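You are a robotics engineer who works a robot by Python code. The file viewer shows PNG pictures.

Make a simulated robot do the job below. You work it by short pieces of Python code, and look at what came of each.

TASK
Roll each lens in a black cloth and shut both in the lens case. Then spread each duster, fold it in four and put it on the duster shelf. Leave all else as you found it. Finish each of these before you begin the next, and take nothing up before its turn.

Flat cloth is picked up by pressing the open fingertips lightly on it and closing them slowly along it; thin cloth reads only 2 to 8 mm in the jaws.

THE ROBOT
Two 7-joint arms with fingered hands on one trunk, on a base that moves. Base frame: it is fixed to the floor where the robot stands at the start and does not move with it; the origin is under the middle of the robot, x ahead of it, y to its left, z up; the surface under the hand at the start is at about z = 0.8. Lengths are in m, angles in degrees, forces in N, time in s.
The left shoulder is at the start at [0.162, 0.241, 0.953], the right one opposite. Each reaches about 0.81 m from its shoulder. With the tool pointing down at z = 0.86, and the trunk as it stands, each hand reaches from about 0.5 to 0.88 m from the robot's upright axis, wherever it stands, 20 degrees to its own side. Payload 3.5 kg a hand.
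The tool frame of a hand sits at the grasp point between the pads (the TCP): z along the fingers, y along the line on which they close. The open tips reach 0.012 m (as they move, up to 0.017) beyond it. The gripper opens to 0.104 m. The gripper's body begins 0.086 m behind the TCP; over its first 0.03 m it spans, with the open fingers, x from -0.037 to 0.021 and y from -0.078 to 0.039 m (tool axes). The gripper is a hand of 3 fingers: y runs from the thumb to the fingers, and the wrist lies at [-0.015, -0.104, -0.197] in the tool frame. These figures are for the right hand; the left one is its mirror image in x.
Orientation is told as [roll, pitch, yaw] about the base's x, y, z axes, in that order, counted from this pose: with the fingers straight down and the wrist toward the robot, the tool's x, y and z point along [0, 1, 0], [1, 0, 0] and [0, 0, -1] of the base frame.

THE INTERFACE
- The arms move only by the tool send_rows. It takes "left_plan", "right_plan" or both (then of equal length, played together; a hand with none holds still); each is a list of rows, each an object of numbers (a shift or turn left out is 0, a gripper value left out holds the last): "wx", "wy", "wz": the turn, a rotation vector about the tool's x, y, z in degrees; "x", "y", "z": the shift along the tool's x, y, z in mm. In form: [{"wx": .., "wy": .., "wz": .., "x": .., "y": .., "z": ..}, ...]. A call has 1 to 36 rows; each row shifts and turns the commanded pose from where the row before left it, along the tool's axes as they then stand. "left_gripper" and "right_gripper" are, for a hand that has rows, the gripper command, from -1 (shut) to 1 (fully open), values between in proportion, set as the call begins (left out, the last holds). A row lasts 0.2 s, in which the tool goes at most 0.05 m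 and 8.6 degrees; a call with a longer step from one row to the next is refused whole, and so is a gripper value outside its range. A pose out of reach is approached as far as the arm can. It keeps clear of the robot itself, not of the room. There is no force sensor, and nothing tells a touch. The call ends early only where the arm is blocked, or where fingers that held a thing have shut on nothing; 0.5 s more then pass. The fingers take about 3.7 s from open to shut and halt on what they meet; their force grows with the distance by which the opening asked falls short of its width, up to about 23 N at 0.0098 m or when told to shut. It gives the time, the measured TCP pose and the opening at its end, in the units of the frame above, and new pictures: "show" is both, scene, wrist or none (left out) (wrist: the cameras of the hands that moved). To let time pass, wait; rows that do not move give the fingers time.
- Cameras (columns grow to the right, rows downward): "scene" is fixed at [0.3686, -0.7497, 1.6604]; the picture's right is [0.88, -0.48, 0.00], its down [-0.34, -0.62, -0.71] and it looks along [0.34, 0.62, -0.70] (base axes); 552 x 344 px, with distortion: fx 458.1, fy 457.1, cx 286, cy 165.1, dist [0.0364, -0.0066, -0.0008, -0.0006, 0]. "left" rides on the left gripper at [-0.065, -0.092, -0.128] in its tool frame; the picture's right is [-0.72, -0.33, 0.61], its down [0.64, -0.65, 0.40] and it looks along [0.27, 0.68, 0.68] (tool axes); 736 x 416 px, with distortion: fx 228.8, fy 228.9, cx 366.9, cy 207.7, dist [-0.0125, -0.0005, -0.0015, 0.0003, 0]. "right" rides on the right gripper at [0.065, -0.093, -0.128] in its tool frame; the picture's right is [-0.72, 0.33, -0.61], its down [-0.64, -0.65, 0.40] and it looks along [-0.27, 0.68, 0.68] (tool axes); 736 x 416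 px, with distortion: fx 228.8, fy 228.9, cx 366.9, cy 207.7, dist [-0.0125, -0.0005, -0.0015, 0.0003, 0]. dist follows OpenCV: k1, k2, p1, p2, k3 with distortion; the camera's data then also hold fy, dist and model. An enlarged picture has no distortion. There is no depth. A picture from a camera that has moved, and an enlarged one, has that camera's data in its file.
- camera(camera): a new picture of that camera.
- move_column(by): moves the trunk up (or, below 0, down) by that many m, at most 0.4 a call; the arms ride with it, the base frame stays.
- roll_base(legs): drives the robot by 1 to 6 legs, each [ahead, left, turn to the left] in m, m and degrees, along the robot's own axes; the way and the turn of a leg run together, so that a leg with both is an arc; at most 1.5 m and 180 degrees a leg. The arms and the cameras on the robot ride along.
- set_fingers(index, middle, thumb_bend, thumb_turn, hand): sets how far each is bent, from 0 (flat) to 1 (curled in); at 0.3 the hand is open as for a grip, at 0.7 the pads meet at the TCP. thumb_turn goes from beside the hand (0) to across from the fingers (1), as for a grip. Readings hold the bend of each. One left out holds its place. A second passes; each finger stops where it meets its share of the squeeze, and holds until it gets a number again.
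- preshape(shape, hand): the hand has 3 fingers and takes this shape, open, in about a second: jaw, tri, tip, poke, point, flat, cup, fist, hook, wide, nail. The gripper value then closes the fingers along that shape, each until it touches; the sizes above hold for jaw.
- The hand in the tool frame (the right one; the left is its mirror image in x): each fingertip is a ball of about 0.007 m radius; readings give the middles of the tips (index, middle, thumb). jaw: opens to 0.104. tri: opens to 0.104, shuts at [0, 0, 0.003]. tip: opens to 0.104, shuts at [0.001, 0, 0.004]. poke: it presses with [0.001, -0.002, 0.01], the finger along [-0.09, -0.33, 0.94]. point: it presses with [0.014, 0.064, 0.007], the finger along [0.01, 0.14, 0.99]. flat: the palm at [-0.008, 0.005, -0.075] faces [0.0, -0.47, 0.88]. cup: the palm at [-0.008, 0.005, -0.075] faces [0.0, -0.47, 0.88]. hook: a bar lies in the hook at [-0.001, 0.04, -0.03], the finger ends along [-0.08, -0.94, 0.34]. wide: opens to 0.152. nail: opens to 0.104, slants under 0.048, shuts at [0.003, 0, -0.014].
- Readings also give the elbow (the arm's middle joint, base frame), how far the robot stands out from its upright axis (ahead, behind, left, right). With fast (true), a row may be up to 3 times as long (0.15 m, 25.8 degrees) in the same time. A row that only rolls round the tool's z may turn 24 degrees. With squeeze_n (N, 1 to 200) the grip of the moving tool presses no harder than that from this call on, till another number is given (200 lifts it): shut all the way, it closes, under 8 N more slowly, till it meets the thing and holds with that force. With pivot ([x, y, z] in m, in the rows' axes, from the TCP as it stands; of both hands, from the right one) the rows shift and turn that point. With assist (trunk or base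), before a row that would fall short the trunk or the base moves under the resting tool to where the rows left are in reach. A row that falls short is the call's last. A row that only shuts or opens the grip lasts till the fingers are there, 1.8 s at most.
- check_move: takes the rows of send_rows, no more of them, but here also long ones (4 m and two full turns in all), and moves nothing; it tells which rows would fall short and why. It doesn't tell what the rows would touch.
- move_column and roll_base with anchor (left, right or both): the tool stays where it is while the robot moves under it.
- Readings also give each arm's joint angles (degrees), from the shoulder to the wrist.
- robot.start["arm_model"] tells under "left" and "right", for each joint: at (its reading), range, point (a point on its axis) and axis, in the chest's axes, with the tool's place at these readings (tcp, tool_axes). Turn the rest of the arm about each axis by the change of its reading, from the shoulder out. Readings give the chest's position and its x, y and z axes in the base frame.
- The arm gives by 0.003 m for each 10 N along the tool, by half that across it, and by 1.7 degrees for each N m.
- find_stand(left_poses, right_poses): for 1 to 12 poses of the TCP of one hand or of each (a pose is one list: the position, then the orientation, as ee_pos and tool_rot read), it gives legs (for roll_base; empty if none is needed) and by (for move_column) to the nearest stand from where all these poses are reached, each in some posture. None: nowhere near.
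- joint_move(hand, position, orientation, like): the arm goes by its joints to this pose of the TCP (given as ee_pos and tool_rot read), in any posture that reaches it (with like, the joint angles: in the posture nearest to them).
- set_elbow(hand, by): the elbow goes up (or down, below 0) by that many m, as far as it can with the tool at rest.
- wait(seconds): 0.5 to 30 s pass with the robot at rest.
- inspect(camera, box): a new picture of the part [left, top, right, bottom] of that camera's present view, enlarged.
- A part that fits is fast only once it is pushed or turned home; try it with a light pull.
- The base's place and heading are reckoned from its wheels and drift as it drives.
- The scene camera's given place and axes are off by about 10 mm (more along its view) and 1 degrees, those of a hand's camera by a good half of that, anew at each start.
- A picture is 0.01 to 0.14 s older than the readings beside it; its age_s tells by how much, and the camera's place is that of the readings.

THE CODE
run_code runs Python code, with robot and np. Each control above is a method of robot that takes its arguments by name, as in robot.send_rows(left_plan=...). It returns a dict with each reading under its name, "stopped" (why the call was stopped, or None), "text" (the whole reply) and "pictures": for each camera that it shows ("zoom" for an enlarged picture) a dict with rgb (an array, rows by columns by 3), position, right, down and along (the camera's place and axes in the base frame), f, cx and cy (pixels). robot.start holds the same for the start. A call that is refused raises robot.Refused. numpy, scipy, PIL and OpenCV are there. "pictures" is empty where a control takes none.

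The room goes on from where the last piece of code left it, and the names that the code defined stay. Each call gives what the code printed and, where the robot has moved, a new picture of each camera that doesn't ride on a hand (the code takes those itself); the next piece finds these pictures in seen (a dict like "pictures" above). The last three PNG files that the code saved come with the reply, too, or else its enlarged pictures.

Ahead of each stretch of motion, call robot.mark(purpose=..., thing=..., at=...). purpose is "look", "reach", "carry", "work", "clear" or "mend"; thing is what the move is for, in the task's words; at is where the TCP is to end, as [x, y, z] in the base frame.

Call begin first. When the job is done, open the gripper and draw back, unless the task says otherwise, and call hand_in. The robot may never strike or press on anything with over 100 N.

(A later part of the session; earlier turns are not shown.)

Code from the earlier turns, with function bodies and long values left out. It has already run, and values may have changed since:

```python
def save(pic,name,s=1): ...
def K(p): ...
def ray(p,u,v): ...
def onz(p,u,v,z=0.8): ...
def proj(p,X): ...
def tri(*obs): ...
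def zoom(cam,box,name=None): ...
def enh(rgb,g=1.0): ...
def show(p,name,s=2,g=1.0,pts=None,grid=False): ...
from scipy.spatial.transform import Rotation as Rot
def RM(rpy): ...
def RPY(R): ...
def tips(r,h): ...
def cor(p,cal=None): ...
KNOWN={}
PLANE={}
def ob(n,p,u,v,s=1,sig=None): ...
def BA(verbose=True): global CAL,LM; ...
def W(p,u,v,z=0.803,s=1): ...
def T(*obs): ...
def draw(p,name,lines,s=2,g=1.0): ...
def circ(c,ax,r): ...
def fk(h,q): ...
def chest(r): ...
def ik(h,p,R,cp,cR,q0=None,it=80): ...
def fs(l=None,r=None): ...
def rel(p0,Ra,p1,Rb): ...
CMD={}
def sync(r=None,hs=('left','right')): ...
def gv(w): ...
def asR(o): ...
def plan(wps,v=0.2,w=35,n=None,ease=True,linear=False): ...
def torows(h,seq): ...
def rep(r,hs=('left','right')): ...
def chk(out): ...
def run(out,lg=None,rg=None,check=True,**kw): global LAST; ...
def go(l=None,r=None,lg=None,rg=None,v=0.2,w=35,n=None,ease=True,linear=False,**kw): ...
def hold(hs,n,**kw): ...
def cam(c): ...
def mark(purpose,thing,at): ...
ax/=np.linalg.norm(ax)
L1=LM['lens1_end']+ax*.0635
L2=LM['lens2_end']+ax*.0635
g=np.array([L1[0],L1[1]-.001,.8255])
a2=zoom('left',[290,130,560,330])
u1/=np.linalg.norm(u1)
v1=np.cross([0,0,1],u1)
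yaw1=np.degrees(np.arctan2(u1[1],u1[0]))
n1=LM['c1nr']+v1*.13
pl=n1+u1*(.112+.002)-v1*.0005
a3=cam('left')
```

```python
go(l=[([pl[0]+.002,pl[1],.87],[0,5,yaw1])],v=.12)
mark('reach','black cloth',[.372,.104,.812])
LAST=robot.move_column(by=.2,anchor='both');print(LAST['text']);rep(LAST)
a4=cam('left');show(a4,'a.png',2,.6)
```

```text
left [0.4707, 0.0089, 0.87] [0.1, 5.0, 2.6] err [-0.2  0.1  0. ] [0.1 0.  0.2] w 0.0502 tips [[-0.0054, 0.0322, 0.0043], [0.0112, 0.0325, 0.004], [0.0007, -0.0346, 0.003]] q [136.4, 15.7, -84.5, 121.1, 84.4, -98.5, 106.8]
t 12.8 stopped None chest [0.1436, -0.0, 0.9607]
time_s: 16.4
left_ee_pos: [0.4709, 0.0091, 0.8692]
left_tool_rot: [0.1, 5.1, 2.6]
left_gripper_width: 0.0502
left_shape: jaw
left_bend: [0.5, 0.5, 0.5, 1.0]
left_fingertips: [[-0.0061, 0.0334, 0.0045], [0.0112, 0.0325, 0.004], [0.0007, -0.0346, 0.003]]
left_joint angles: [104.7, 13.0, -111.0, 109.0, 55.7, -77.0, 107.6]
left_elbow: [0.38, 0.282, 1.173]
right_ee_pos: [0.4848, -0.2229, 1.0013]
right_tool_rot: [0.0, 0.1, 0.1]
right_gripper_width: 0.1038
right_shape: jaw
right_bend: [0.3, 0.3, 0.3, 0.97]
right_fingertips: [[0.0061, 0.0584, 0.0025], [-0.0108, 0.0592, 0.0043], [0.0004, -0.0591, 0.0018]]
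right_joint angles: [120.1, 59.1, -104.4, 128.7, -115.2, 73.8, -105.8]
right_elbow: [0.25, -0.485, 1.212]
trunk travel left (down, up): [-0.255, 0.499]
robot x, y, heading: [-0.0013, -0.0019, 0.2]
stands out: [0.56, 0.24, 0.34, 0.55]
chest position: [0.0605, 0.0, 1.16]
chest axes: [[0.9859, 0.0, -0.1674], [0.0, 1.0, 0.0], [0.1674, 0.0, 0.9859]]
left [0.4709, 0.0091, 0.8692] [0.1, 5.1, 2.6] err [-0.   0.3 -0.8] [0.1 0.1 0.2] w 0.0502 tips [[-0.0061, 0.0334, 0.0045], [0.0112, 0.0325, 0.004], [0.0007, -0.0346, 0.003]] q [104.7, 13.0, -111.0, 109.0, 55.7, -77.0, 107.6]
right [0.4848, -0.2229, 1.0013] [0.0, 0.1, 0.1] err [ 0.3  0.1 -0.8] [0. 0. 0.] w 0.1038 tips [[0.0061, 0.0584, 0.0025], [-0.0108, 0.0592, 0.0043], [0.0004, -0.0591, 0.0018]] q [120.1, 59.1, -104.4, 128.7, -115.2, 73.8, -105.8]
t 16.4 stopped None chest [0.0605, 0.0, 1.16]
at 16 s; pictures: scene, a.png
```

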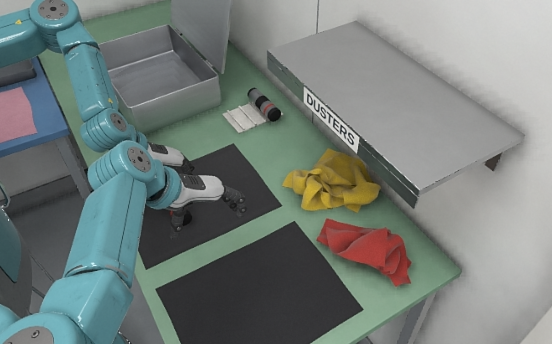

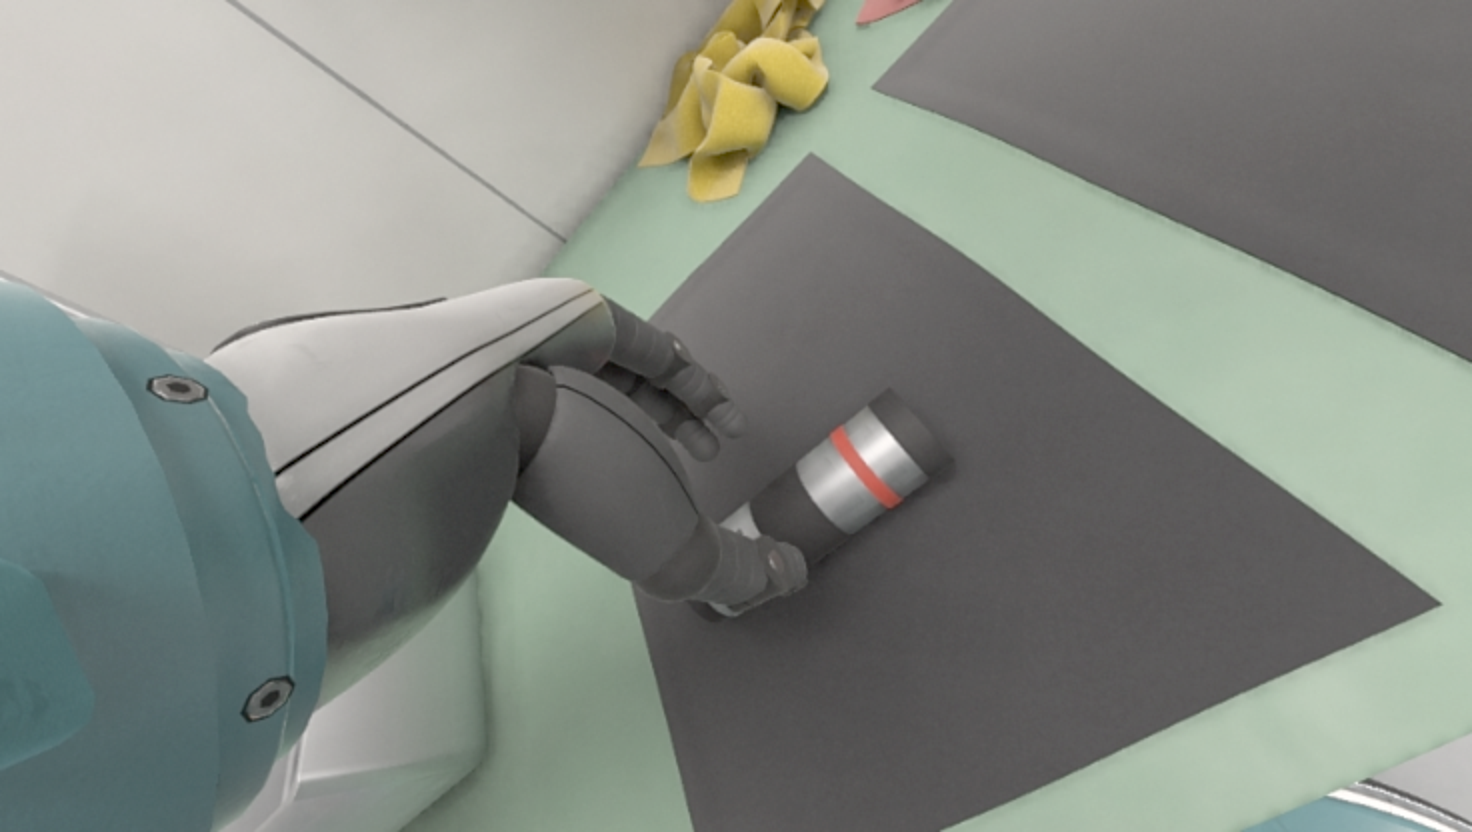

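```python
ob('c1nr',a4,1441,603,2,.002);ob('c1fr',a4,811,153,2,.002);ob('c2fl',a4,871,89,2,.002)
sc=zoom('scene',[120,230,220,330]);show(sc,'a.png',2,.7)
def Ry(a,axis=(0,1,0)): return Rot.from_rotvec(np.radians(a)*np.array(axis,float)).as_matrix()
def C(o,u,a,b,z): 
    v=np.cross([0,0,1],u);p=o+u*a+v*b;p[2]=z;return p
def flap_poses(o,u,yawc,Y=80,tilt=35,sl=.112):
    v=np.cross([0,0,1],u);out={}
    for h,s in [('left',1),('right',-1)]:
        R=RM([0,0,yawc-s*Y]);d=R[:,1]
        th=C(o,u,.010,s*.122,0.8085);p0=th+d*.025;p1=p0+d*.016
        a1=(p1-o)@u;b1=(p1-o)@v
        arc=[(a1+.004,.835,0.05),(sl-.055,.868,.3),(sl-.018,.882,.6),(sl+.014,.870,.9),(sl+.028,.846,1)]
        out[h]=dict(pre=(p0+[0,0,.03],R),p0=(p0,R),p1=(p1,R),arc=[(C(o,u,a,b1,z),Ry(tilt*k,v)@R) for a,z,k in arc])
    return out
for Y,t in [(80,35),(80,20),(65,35)]:
    F=flap_poses(n1,u1,yaw1,Y,t)
    out={h:[F[h]['pre'],F[h]['p0'],F[h]['p1']]+F[h]['arc'] for h in F}
    print(Y,t,chk(out))
cp,cR=chest(LAST)
F=flap_poses(n1,u1,yaw1,80,35)
for h in F:
    for p,R in [F[h]['p0'],F[h]['arc'][-1]]:
        q,e,mg,pts=ik(h,p,R,cp,cR,LAST[h+'_joint angles']);print(h,q.round(),round(e,4),mg,pts[3])
```

```text
80 35 ['right hand would fall short: row 5, 6, 7, 8 (row 5: joint 3, 7 at its end (1 is at the shoulder); short by 0.047 m and 8.0 degrees; another posture of the arm reaches the last pose; with assist the robot looks for a place from which the rows are in reach)']
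80 20 ['right hand would fall short: row 5, 6, 7, 8 (row 5: joint 3, 7 at its end (1 is at the shoulder); short by 0.042 m and 5.0 degrees; another posture of the arm reaches the last pose; with assist the robot looks for a place from which the rows are in reach)']
65 35 ['right hand would fall short: row 5, 6, 7, 8 (row 5: joint 7 at its end (1 is at the shoulder); short by 0.005 m and 1.0 degrees; another posture of the arm reaches the last pose; with assist the robot looks for a place from which the rows are in reach)']
left [  83.   52. -104.  125.   65.  -38.    0.] 0.0 18.56525676111042 [0.2767 0.4616 1.0908]
left [ 77.  22. -75.  56. 114. -83. -39.] 0.0 31.60690860798813 [0.3509 0.3272 1.0516]
right [ 116.   32. -145.  122. -130.    8. -149.] 0.0 2.1936707991131073 [ 0.3409 -0.3851  1.2107]
right [  75.    5.  -55.   32.  -86.   96. -172.] 0.2052 0.0 [ 0.3628 -0.2443  1.0474]
at 16 s; pictures: scene, a.png
```

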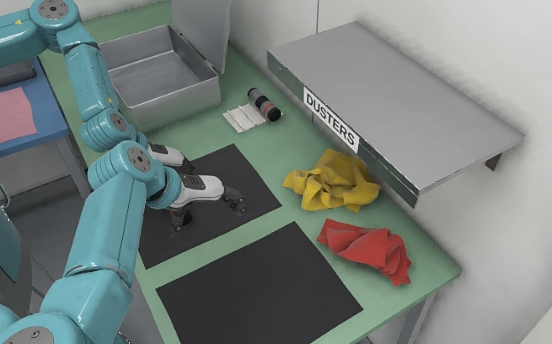

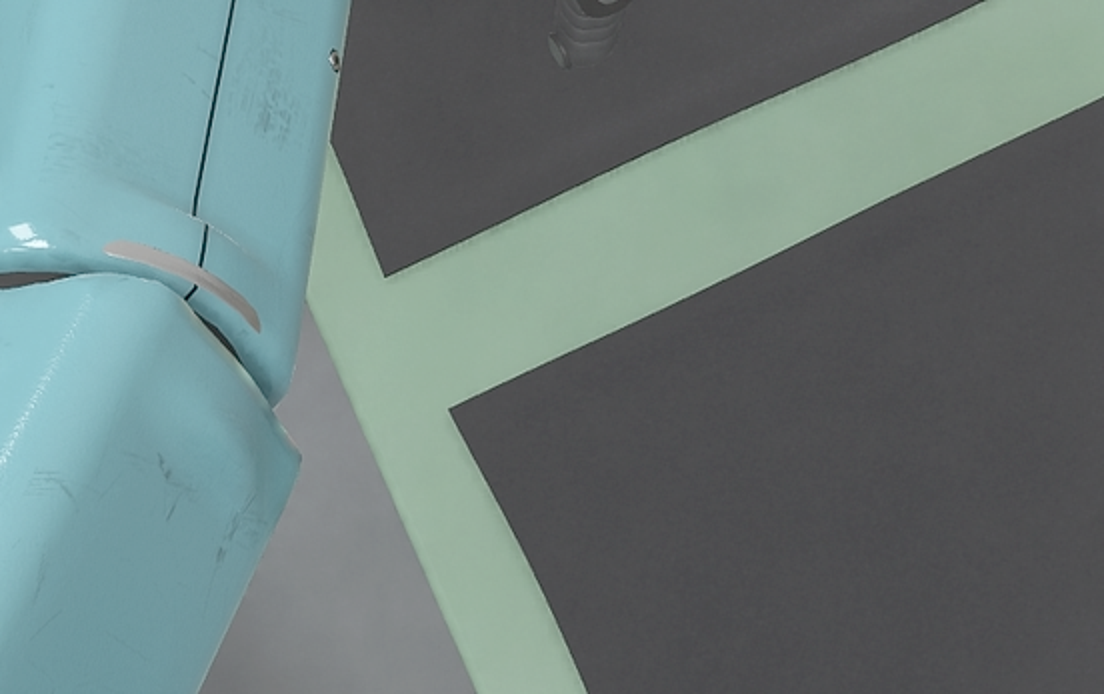

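```python
ob('c1nr',sc,385,277,2);ob('c2nl',sc,449,409,2);BA(False);print({k:LM[k] for k in ['c1nr','c1fr','c1fl','c2nl','c2fl','c2fr']})
for Y,t in [(65,20),(65,10),(60,35),(60,25),(55,35),(50,35),(70,0)]:
    F=flap_poses(n1,u1,yaw1,Y,t)
    sv=dict(CMD)
    o1=plan({h:[F[h]['pre'],F[h]['p0']] for h in F},v=.3,w=42)
    for h in F: CMD[h]=F[h]['p0']
    o2=plan({h:[F[h]['p1']]+F[h]['arc'] for h in F},v=.2,w=42)
    CMD.update(sv)
    print(Y,t,len(o1['left']),len(o2['left']),[c[:170] for c in chk({h:o1[h]+o2[h] for h in F})])
```

```text
{'c1nr': array([ 0.3593, -0.1255,  0.8   ]), 'c1fr': array([ 0.6988, -0.111 ,  0.7997]), 'c1fl': array([0.6882, 0.1491, 0.7999]), 'c2nl': array([ 0.3631, -0.1793,  0.7999]), 'c2fl': array([ 0.7024, -0.1652,  0.7997]), 'c2fr': array([ 0.7131, -0.4236,  0.7998])}
65 20 17 7 ['right hand would fall short: row 21, 22, 23, 24 (row 21: joint 7 at its end (1 is at the shoulder); short by 0.018 m and 3.0 degrees; another posture of the arm reaches t']
65 10 17 7 ['right hand would fall short: row 22, 23, 24 (row 22: joint 7 at its end (1 is at the shoulder); short by 0.034 m and 3.0 degrees; another posture of the arm reaches the l']
60 35 16 8 ['right hand would fall short: row 20, 21, 22, 23, 24 (row 20: joint 7 at its end (1 is at the shoulder); short by 0.004 m and 1.0 degrees; another posture of the arm reach']
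60 25 16 7 ['right hand would fall short: row 21, 22, 23 (row 21: joint 7 at its end (1 is at the shoulder); short by 0.035 m and 8.0 degrees; another posture of the arm reaches the l']
55 35 14 8 ['right hand would fall short: row 19, 20, 21, 22 (row 19: joint 7 at its end (1 is at the shoulder); short by 0.008 m and 2.0 degrees; another posture of the arm reaches t']
50 35 13 8 ['right hand would fall short: row 19, 20, 21 (row 19: joint 7 at its end (1 is at the shoulder); short by 0.009 m and 3.0 degrees; another posture of the arm reaches the l']
70 0 18 7 ['right hand would fall short: row 22, 23, 24 (row 22: joint 7 at its end (1 is at the shoulder); short by 0.006 m and 0.0 degrees; another posture of the arm reaches the l']
at 16 s; pictures: scene
```

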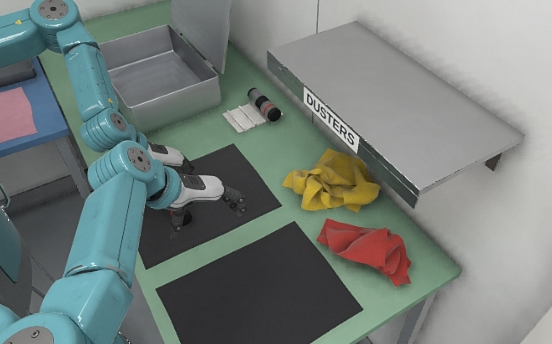

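```python
def flap_poses(o,u,yawc,Y=65,Y2=35,tilt=30,sl=.112,zp=.8085):
    v=np.cross([0,0,1],u);out={}
    for h,s in [('left',1),('right',-1)]:
        R=RM([0,0,yawc-s*Y]);d=R[:,1]
        th=C(o,u,.008,s*.122,zp);p0=th+d*.025;p1=p0+d*.016
        a1=(p1-o)@u;b1=(p1-o)@v
        arc=[(a1+.004,.832,0.05),(sl-.055,.861,.3),(sl-.020,.874,.6),(sl+.008,.864,.9),(sl+.022,.846,1)]
        out[h]=dict(pre=(p0+[0,0,.03],R),p0=(p0,R),p1=(p1,R),arc=[(C(o,u,a,b1,z),Ry(tilt*k,v)@RM([0,0,yawc-s*(Y+(Y2-Y)*k)])) for a,z,k in arc])
    return out
n1=LM['c1nr']+v1*.13
for Y,Y2,t in [(65,50,0),(65,45,15),(65,35,30),(65,25,30),(65,40,20),(60,40,15),(70,35,20)]:
    F=flap_poses(n1,u1,yaw1,Y,Y2,t)
    sv=dict(CMD)
    o1=plan({h:[F[h]['pre'],F[h]['p0']] for h in F},v=.3,w=42)
    for h in F: CMD[h]=F[h]['p0']
    o2=plan({h:[F[h]['p1']]+F[h]['arc'] for h in F},v=.2,w=42)
    CMD.update(sv)
    print(Y,Y2,t,len(o1['left']),len(o2['left']),[c[:170] for c in chk({h:o1[h]+o2[h] for h in F})])
```

```text
65 50 0 17 7 ['every row is in reach']
65 45 15 17 7 ['every row is in reach']
65 35 30 17 8 ['every row is in reach']
65 25 30 17 9 ['every row is in reach']
65 40 20 17 7 ['every row is in reach']
60 40 15 16 7 ['every row is in reach']
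70 35 20 18 8 ['every row is in reach']
at 16 s; pictures: scene
```

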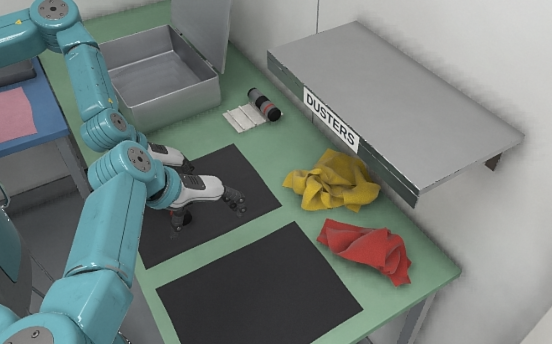

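```python
F=flap_poses(n1,u1,yaw1,65,38,28)
def slerp(Ra,Rb,k): return Rot.from_rotvec(k*Rot.from_matrix(Rb@Ra.T).as_rotvec()).as_matrix()@Ra
def mid(h,tgt,k=.5,z=None,dz=0):
    p=CMD[h][0]*(1-k)+np.array(tgt[0])*k
    if z is not None: p[2]=z
    p[2]+=dz
    return (p,slerp(CMD[h][1],asR(tgt[1]),k))
def up(P,dz): return (np.array(P[0])+[0,0,dz],P[1])
mark('reach','black cloth',F['left']['p0'][0])
tl,tr=up(F['left']['p0'],.012),up(F['right']['p0'],.012)
go(l=[mid('left',tl,.6,z=.865),tl],r=[mid('right',tr,.6,z=.895),tr],lg=gv(.036),rg=gv(.036),v=.2,w=38)
b1=cam('left');b2=cam('right')
cs=[LM['c1nr'],LM['c1nr']+v1*.2604]
def foot(r,h,z=.8): 
    t=tips(r,h);return [[a,[a[0],a[1],z]] for a in t]
draw(b1,'a.png',[[c] for c in cs]+foot(LAST,'left'),2,.6);draw(b2,'b.png',[[c] for c in cs]+foot(LAST,'right'),2,.6)
```

```text
left [0.3685, 0.1048, 0.821] [0.1, 0.1, -62.7] err [0.1 0.3 0.5] [ 0.1 -0.  -0.1] w 0.036 tips [[-0.0055, 0.0248, 0.0043], [0.0109, 0.0248, 0.0039], [0.0002, -0.0263, 0.0036]] q [105.1, 46.5, -129.1, 131.6, 36.8, -31.8, 48.9]
right [0.3768, -0.0944, 0.8205] [0.1, 0.0, 67.2] err [ 0.2 -0.3  0. ] [ 0.   0.1 -0.2] w 0.036 tips [[0.0069, 0.0249, 0.0038], [-0.0112, 0.0248, 0.0042], [-0.0002, -0.0256, 0.0035]] q [99.0, 47.0, -120.6, 127.9, -131.1, 32.3, -147.8]
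t 19.0 stopped None chest [0.0604, -0.0001, 1.1598]
at 19 s; pictures: scene, a.png, b.png
```

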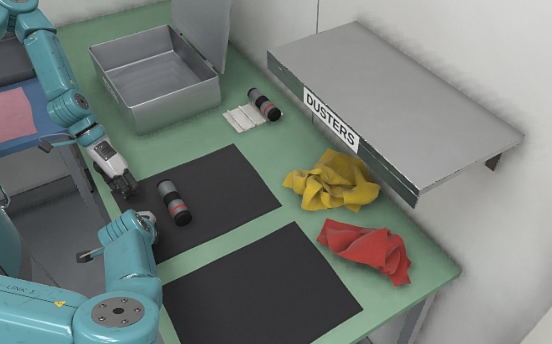

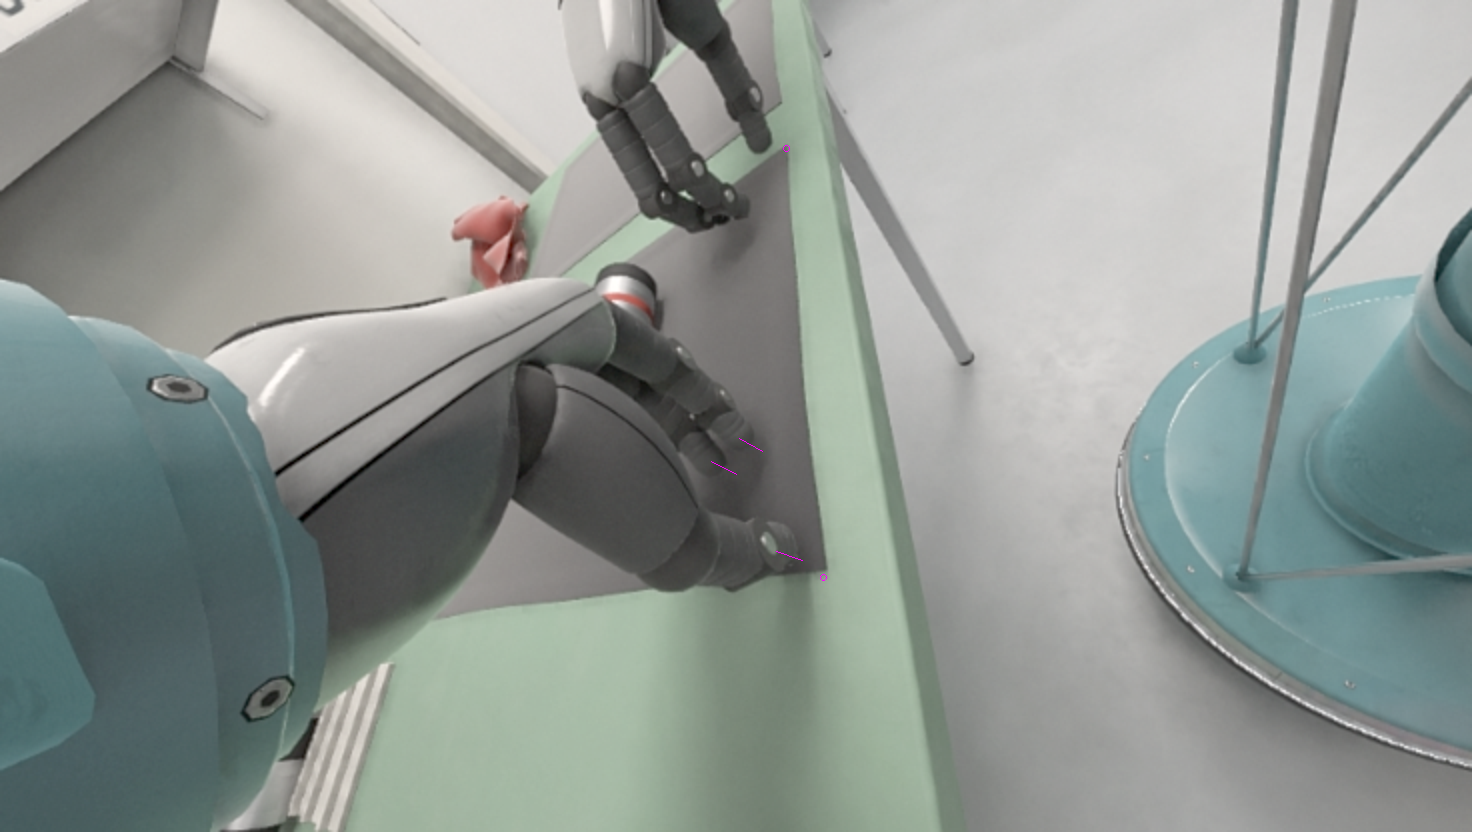

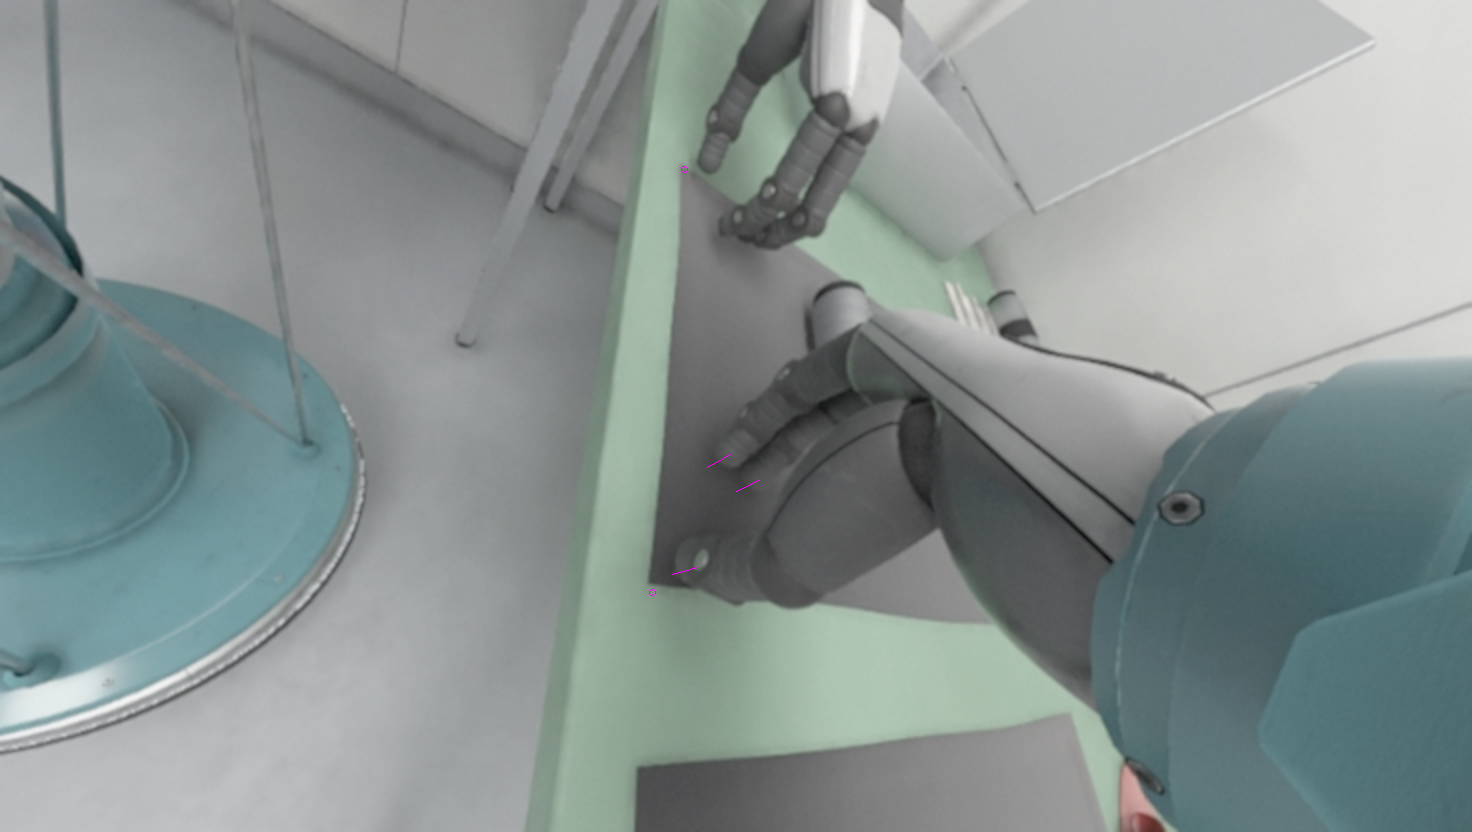

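```python
ob('c1nl',b1,826,570,2,.002);ob('c1nr',b1,788,147,2,.002);ob('c2nl',b1,781,102,2,.002)
ob('c1nr',b2,649,583,2,.002);ob('c1nl',b2,682,167,2,.002);ob('c2nl',b2,637,768,2,.002);ob('c2fl',b2,1071,713,2,.003);PLANE['c1nl']=.002
KNOWN['rt2_2']=tips(LAST,'right')[2];KNOWN['lt2_2']=tips(LAST,'left')[2]
ob('rt2_2',b1,759,140,2,.004);ob('lt2_2',b2,709,160,2,.004)
BA()
print(tips(LAST,'left'),tips(LAST,'right'))
show(zoom('right',[320,0,480,140]),'a.png',2,.7,None)
```

```text
table 0.7984597889563562
{'scene': array([-0.0038, -0.0088,  0.0083, -0.0139, -0.0047,  0.0067]), 'left': array([-0.0011,  0.0052, -0.0038, -0.0067, -0.0039,  0.0029]), 'right': array([ 0.0022, -0.0009, -0.0107, -0.0028, -0.0048,  0.0012])}
c1fl [0.6866 0.1492 0.8004]
c1fr [ 0.6968 -0.1115  0.8001]
c1nl [0.3466 0.1336 0.8007]
c1nr [ 0.3574 -0.1248  0.8006]
c2fl [ 0.7003 -0.1657  0.8001]
c2fr [ 0.7111 -0.4244  0.8005]
c2nl [ 0.3605 -0.1794  0.8008]
case_nr_top [0.4651 0.301  0.9065]
lab_rb [ 0.7277 -0.3209  1.1385]
lab_rt [ 0.7278 -0.321   1.1742]
lens1_end [0.7538 0.1663 0.825 ]
lens2_end [0.8274 0.1719 0.8257]
r_l [ 0.7672 -0.1971  0.8038]
sh_frb [ 0.7354 -0.455   1.1357]
sh_frt [ 0.7349 -0.454   1.1769]
tray_nl [0.7084 0.278  0.8025]
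tray_nr [0.7158 0.1786 0.8011]
y_fl [0.9025 0.004  0.8004]
[('lt2', 'left', np.float64(2.9)), ('rt2', 'right', np.float64(3.1))]
[[0.375  0.0802 0.8166]
 [0.3896 0.0878 0.8171]
 [0.3566 0.1283 0.8174]] [[ 0.3801 -0.0688  0.8167]
 [ 0.3967 -0.0759  0.8163]
 [ 0.3671 -0.1181  0.817 ]]
at 19 s; pictures: a.png
```

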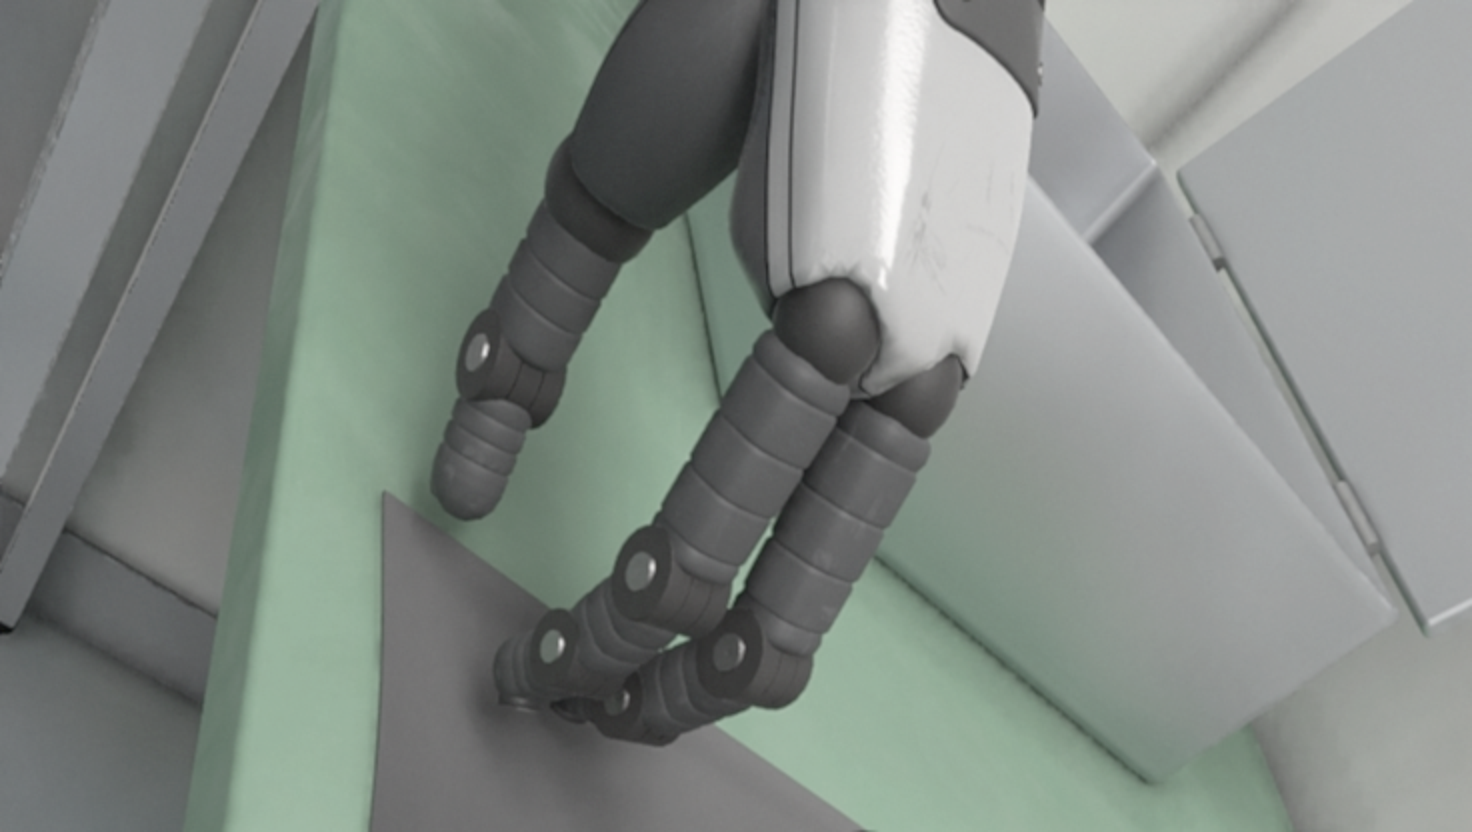

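```python
n1=(LM['c1nl']+LM['c1nr'])/2
F=flap_poses(n1,u1,yaw1,65,38,28,zp=.809)
for h,s in [('left',-1),('right',1)]:
    F[h]['p0'][0][1]+=s*.001;F[h]['p1'][0][1]+=s*.001
go(l=[F['left']['p0']],r=[F['right']['p0']],v=.03)
print(tips(LAST,'left'),tips(LAST,'right'))
show(zoom('right',[320,0,480,140]),'a.png',2,.7,None)
```

```text
left [0.3666, 0.1035, 0.8125] [0.3, 0.0, -62.7] err [0.2 0.  3.5] [ 0.1 -0.3 -0.1] w 0.0363 tips [[-0.0066, 0.0242, 0.0037], [0.0109, 0.0248, 0.0039], [0.0002, -0.0263, 0.0036]] q [102.6, 46.3, -128.3, 130.9, 34.5, -32.2, 49.6]
right [0.3749, -0.0923, 0.8118] [0.0, 0.0, 67.2] err [0.2 0.8 2.8] [-0.   0.  -0.2] w 0.0363 tips [[0.0069, 0.0249, 0.0038], [-0.0112, 0.0248, 0.0042], [-0.0002, -0.0256, 0.0035]] q [96.8, 46.5, -120.1, 127.1, -133.4, 32.5, -146.8]
t 20.2 stopped None chest [0.0596, 0.0, 1.1601]
[[0.3719 0.079  0.8088]
 [0.3877 0.0865 0.8087]
 [0.3547 0.127  0.8089]] [[ 0.3782 -0.0667  0.808 ]
 [ 0.3948 -0.0738  0.8076]
 [ 0.3652 -0.116   0.8083]]
at 20 s; pictures: scene, a.png
```

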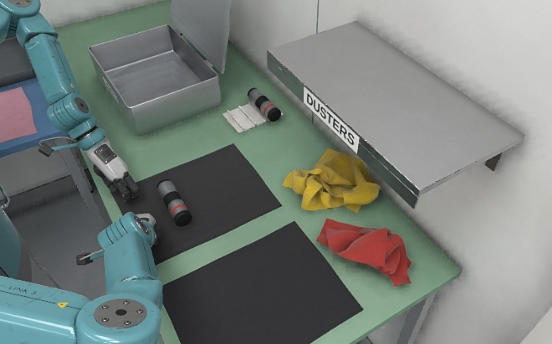

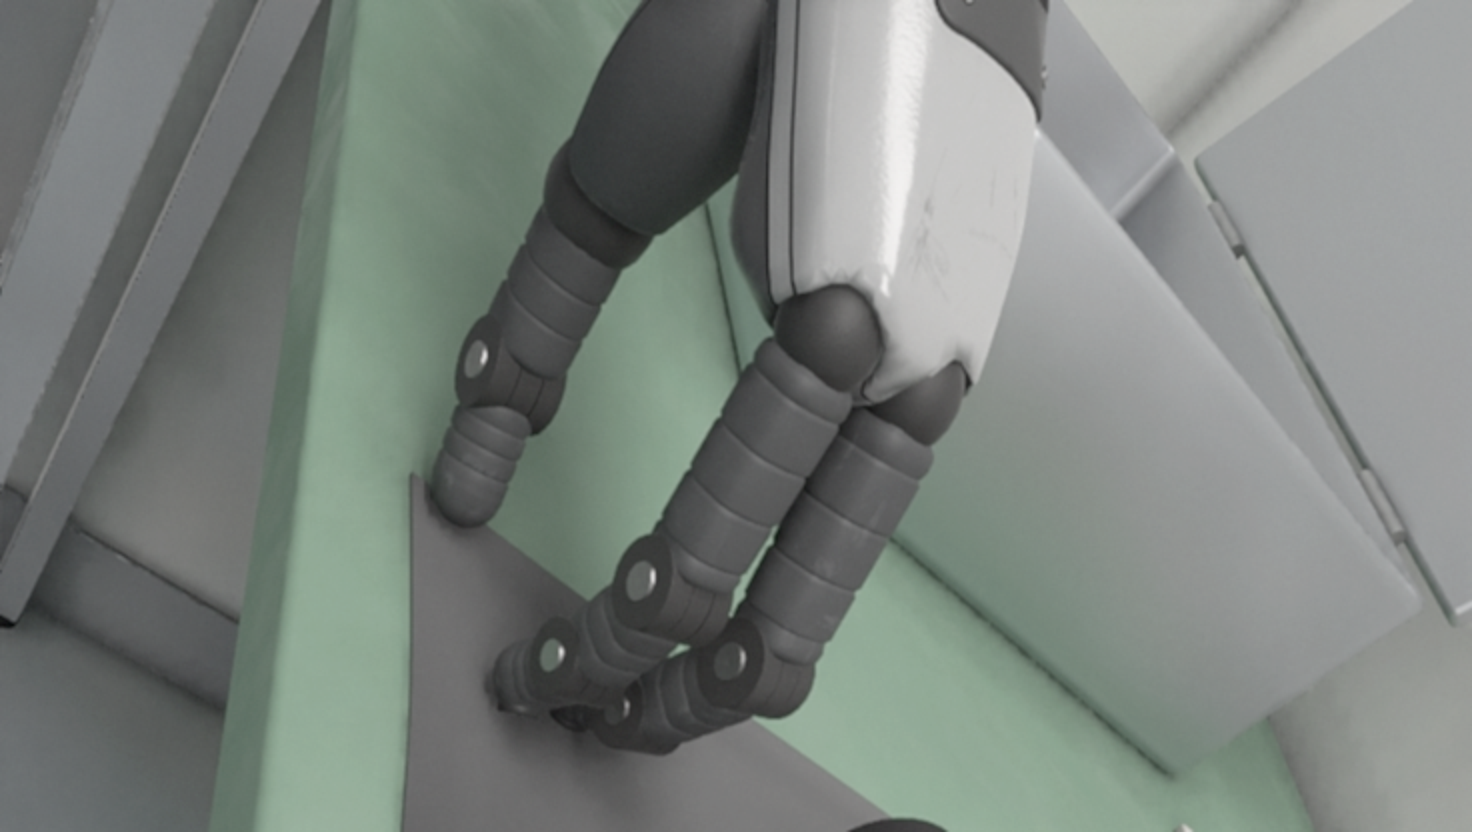

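```python
mark('work','black cloth',F['left']['p1'][0])
o={}
for h in F:
    p0,R=F[h]['p0'];p1=F[h]['p1'][0]
    o[h]=[(p0+(p1-p0)*k+[0,0,.001],R) for k in [1/6,2/6,3/6,4/6,5/6,1,1,1]]
run(o,lg=-1,rg=-1,squeeze_n=16)
show(zoom('right',[320,0,480,140]),'a.png',2,.6,None);show(zoom('left',[290,20,450,160]),'b.png',2,.6,None)
```

```text
left [0.3737, 0.0879, 0.8138] [0.2, -0.1, -62.8] err [-0.1 -1.3  3.8] [ 0.  -0.2 -0.2] w 0.0 tips [[-0.0068, 0.0039, 0.0049], [0.0105, 0.0041, 0.0049], [0.0011, -0.0088, 0.0051]] q [102.0, 43.1, -126.5, 129.1, 35.7, -32.9, 50.6]
right [0.3813, -0.0766, 0.8131] [0.0, -0.2, 67.2] err [0.5 1.7 3.1] [ 0.2 -0.1 -0.2] w 0.0 tips [[0.0074, 0.0048, 0.0052], [-0.0117, 0.0042, 0.0047], [-0.0002, -0.0097, 0.0044]] q [96.2, 43.4, -118.5, 125.4, -133.0, 33.3, -145.5]
t 22.3 stopped None chest [0.0596, 0.0, 1.16]
at 23 s; pictures: scene, a.png, b.png
```

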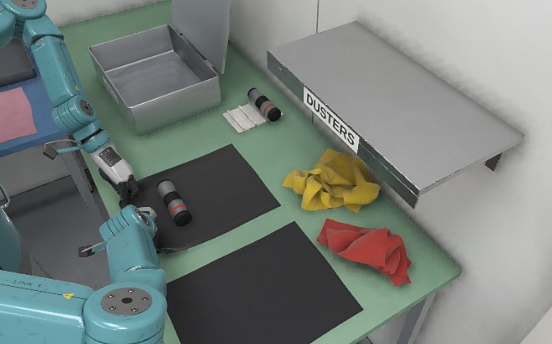

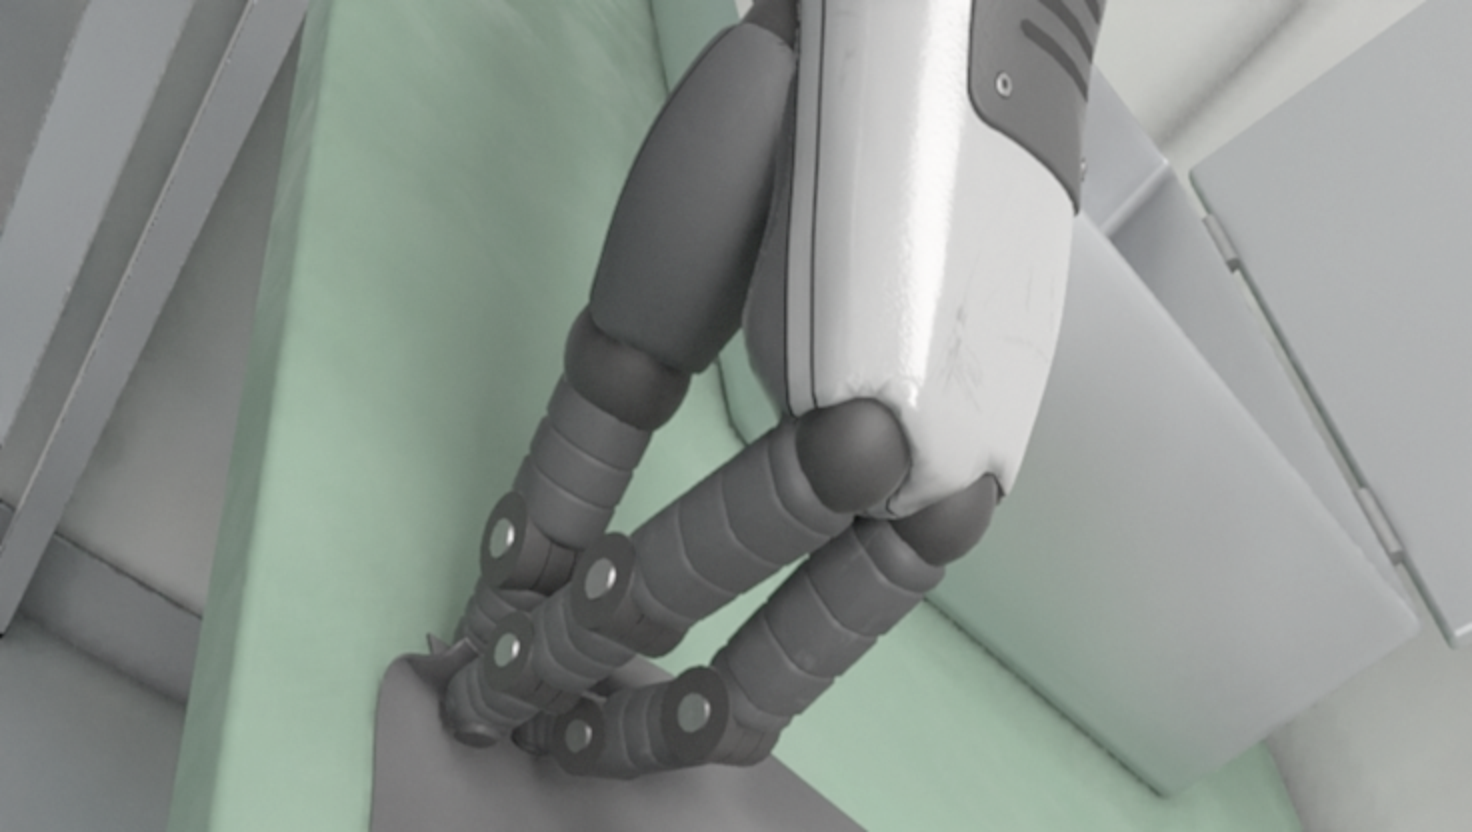

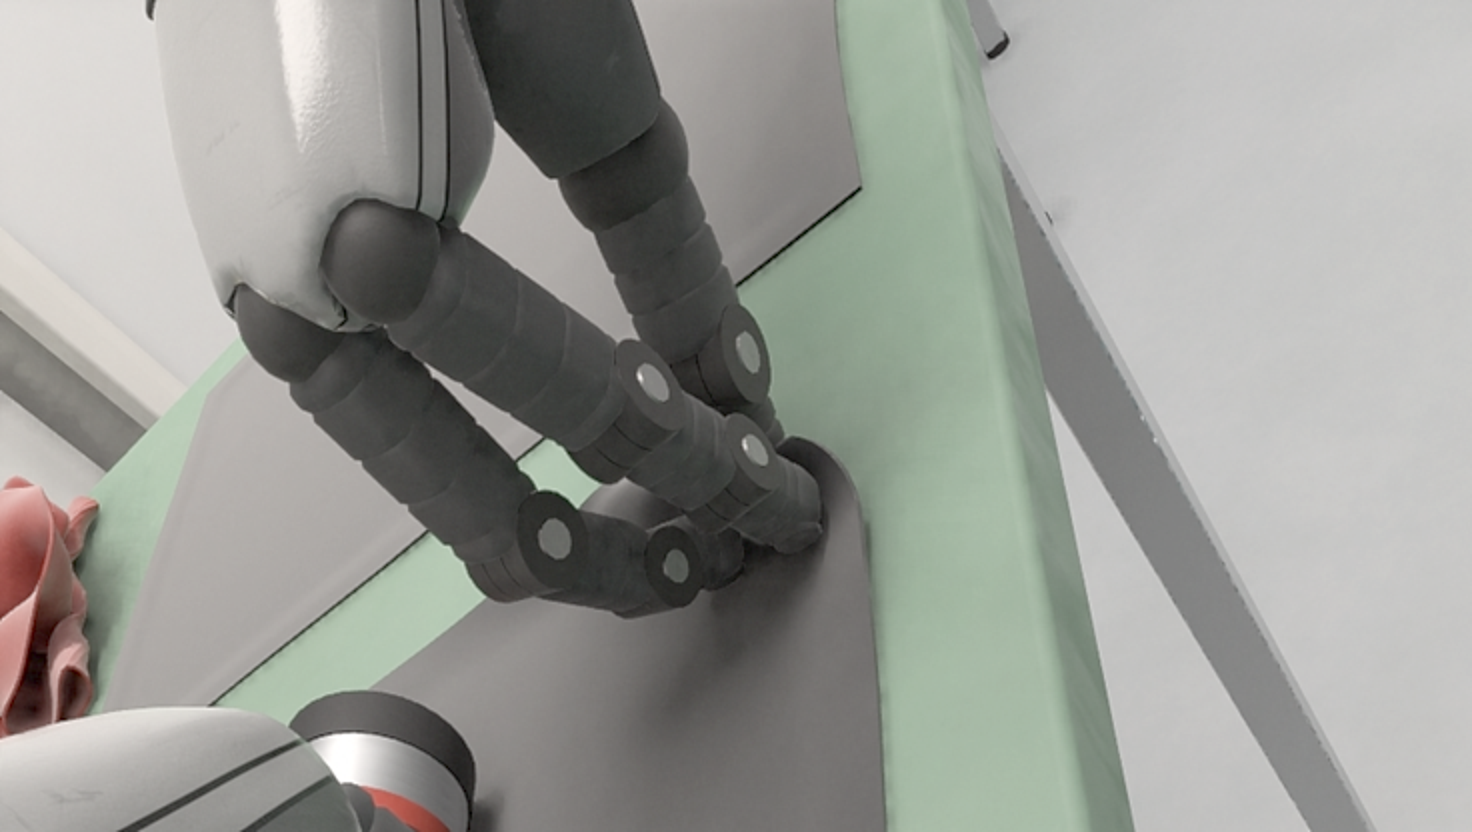

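```python
mark('work','black cloth',F['left']['arc'][-1][0])
go(l=F['left']['arc'][:2],r=F['right']['arc'][:2],v=.08,w=30)
show(zoom('right',[250,0,520,300]),'a.png',2,.6,None);show(zoom('left',[250,0,520,300]),'b.png',2,.6,None);show(zoom('scene',[90,140,260,270]),'c.png',2,.6,None)
```

```text
left [0.4057, 0.0915, 0.8613] [-6.9, 4.6, -54.6] err [ 0.3 -0.1  0.3] [ 0.1 -0.1  0.2] w 0.0 tips [[-0.0065, 0.0033, 0.004], [0.0113, 0.0032, 0.0033], [-0.0001, -0.0075, 0.0035]] q [111.4, 42.2, -124.2, 123.7, 66.4, -32.5, 39.8]
right [0.4127, -0.0775, 0.8611] [7.0, 4.5, 59.7] err [0.2 0.5 0.1] [ 0.  -0.1  0.1] w 0.0 tips [[0.0019, 0.0025, 0.0042], [-0.0121, 0.0037, 0.0041], [-0.0042, -0.0075, 0.0024]] q [107.2, 40.6, -118.6, 119.6, -105.6, 34.2, -152.4]
t 24.6 stopped None chest [0.0602, -0.0001, 1.1607]
at 25 s; pictures: scene, a.png, b.png, c.png
```

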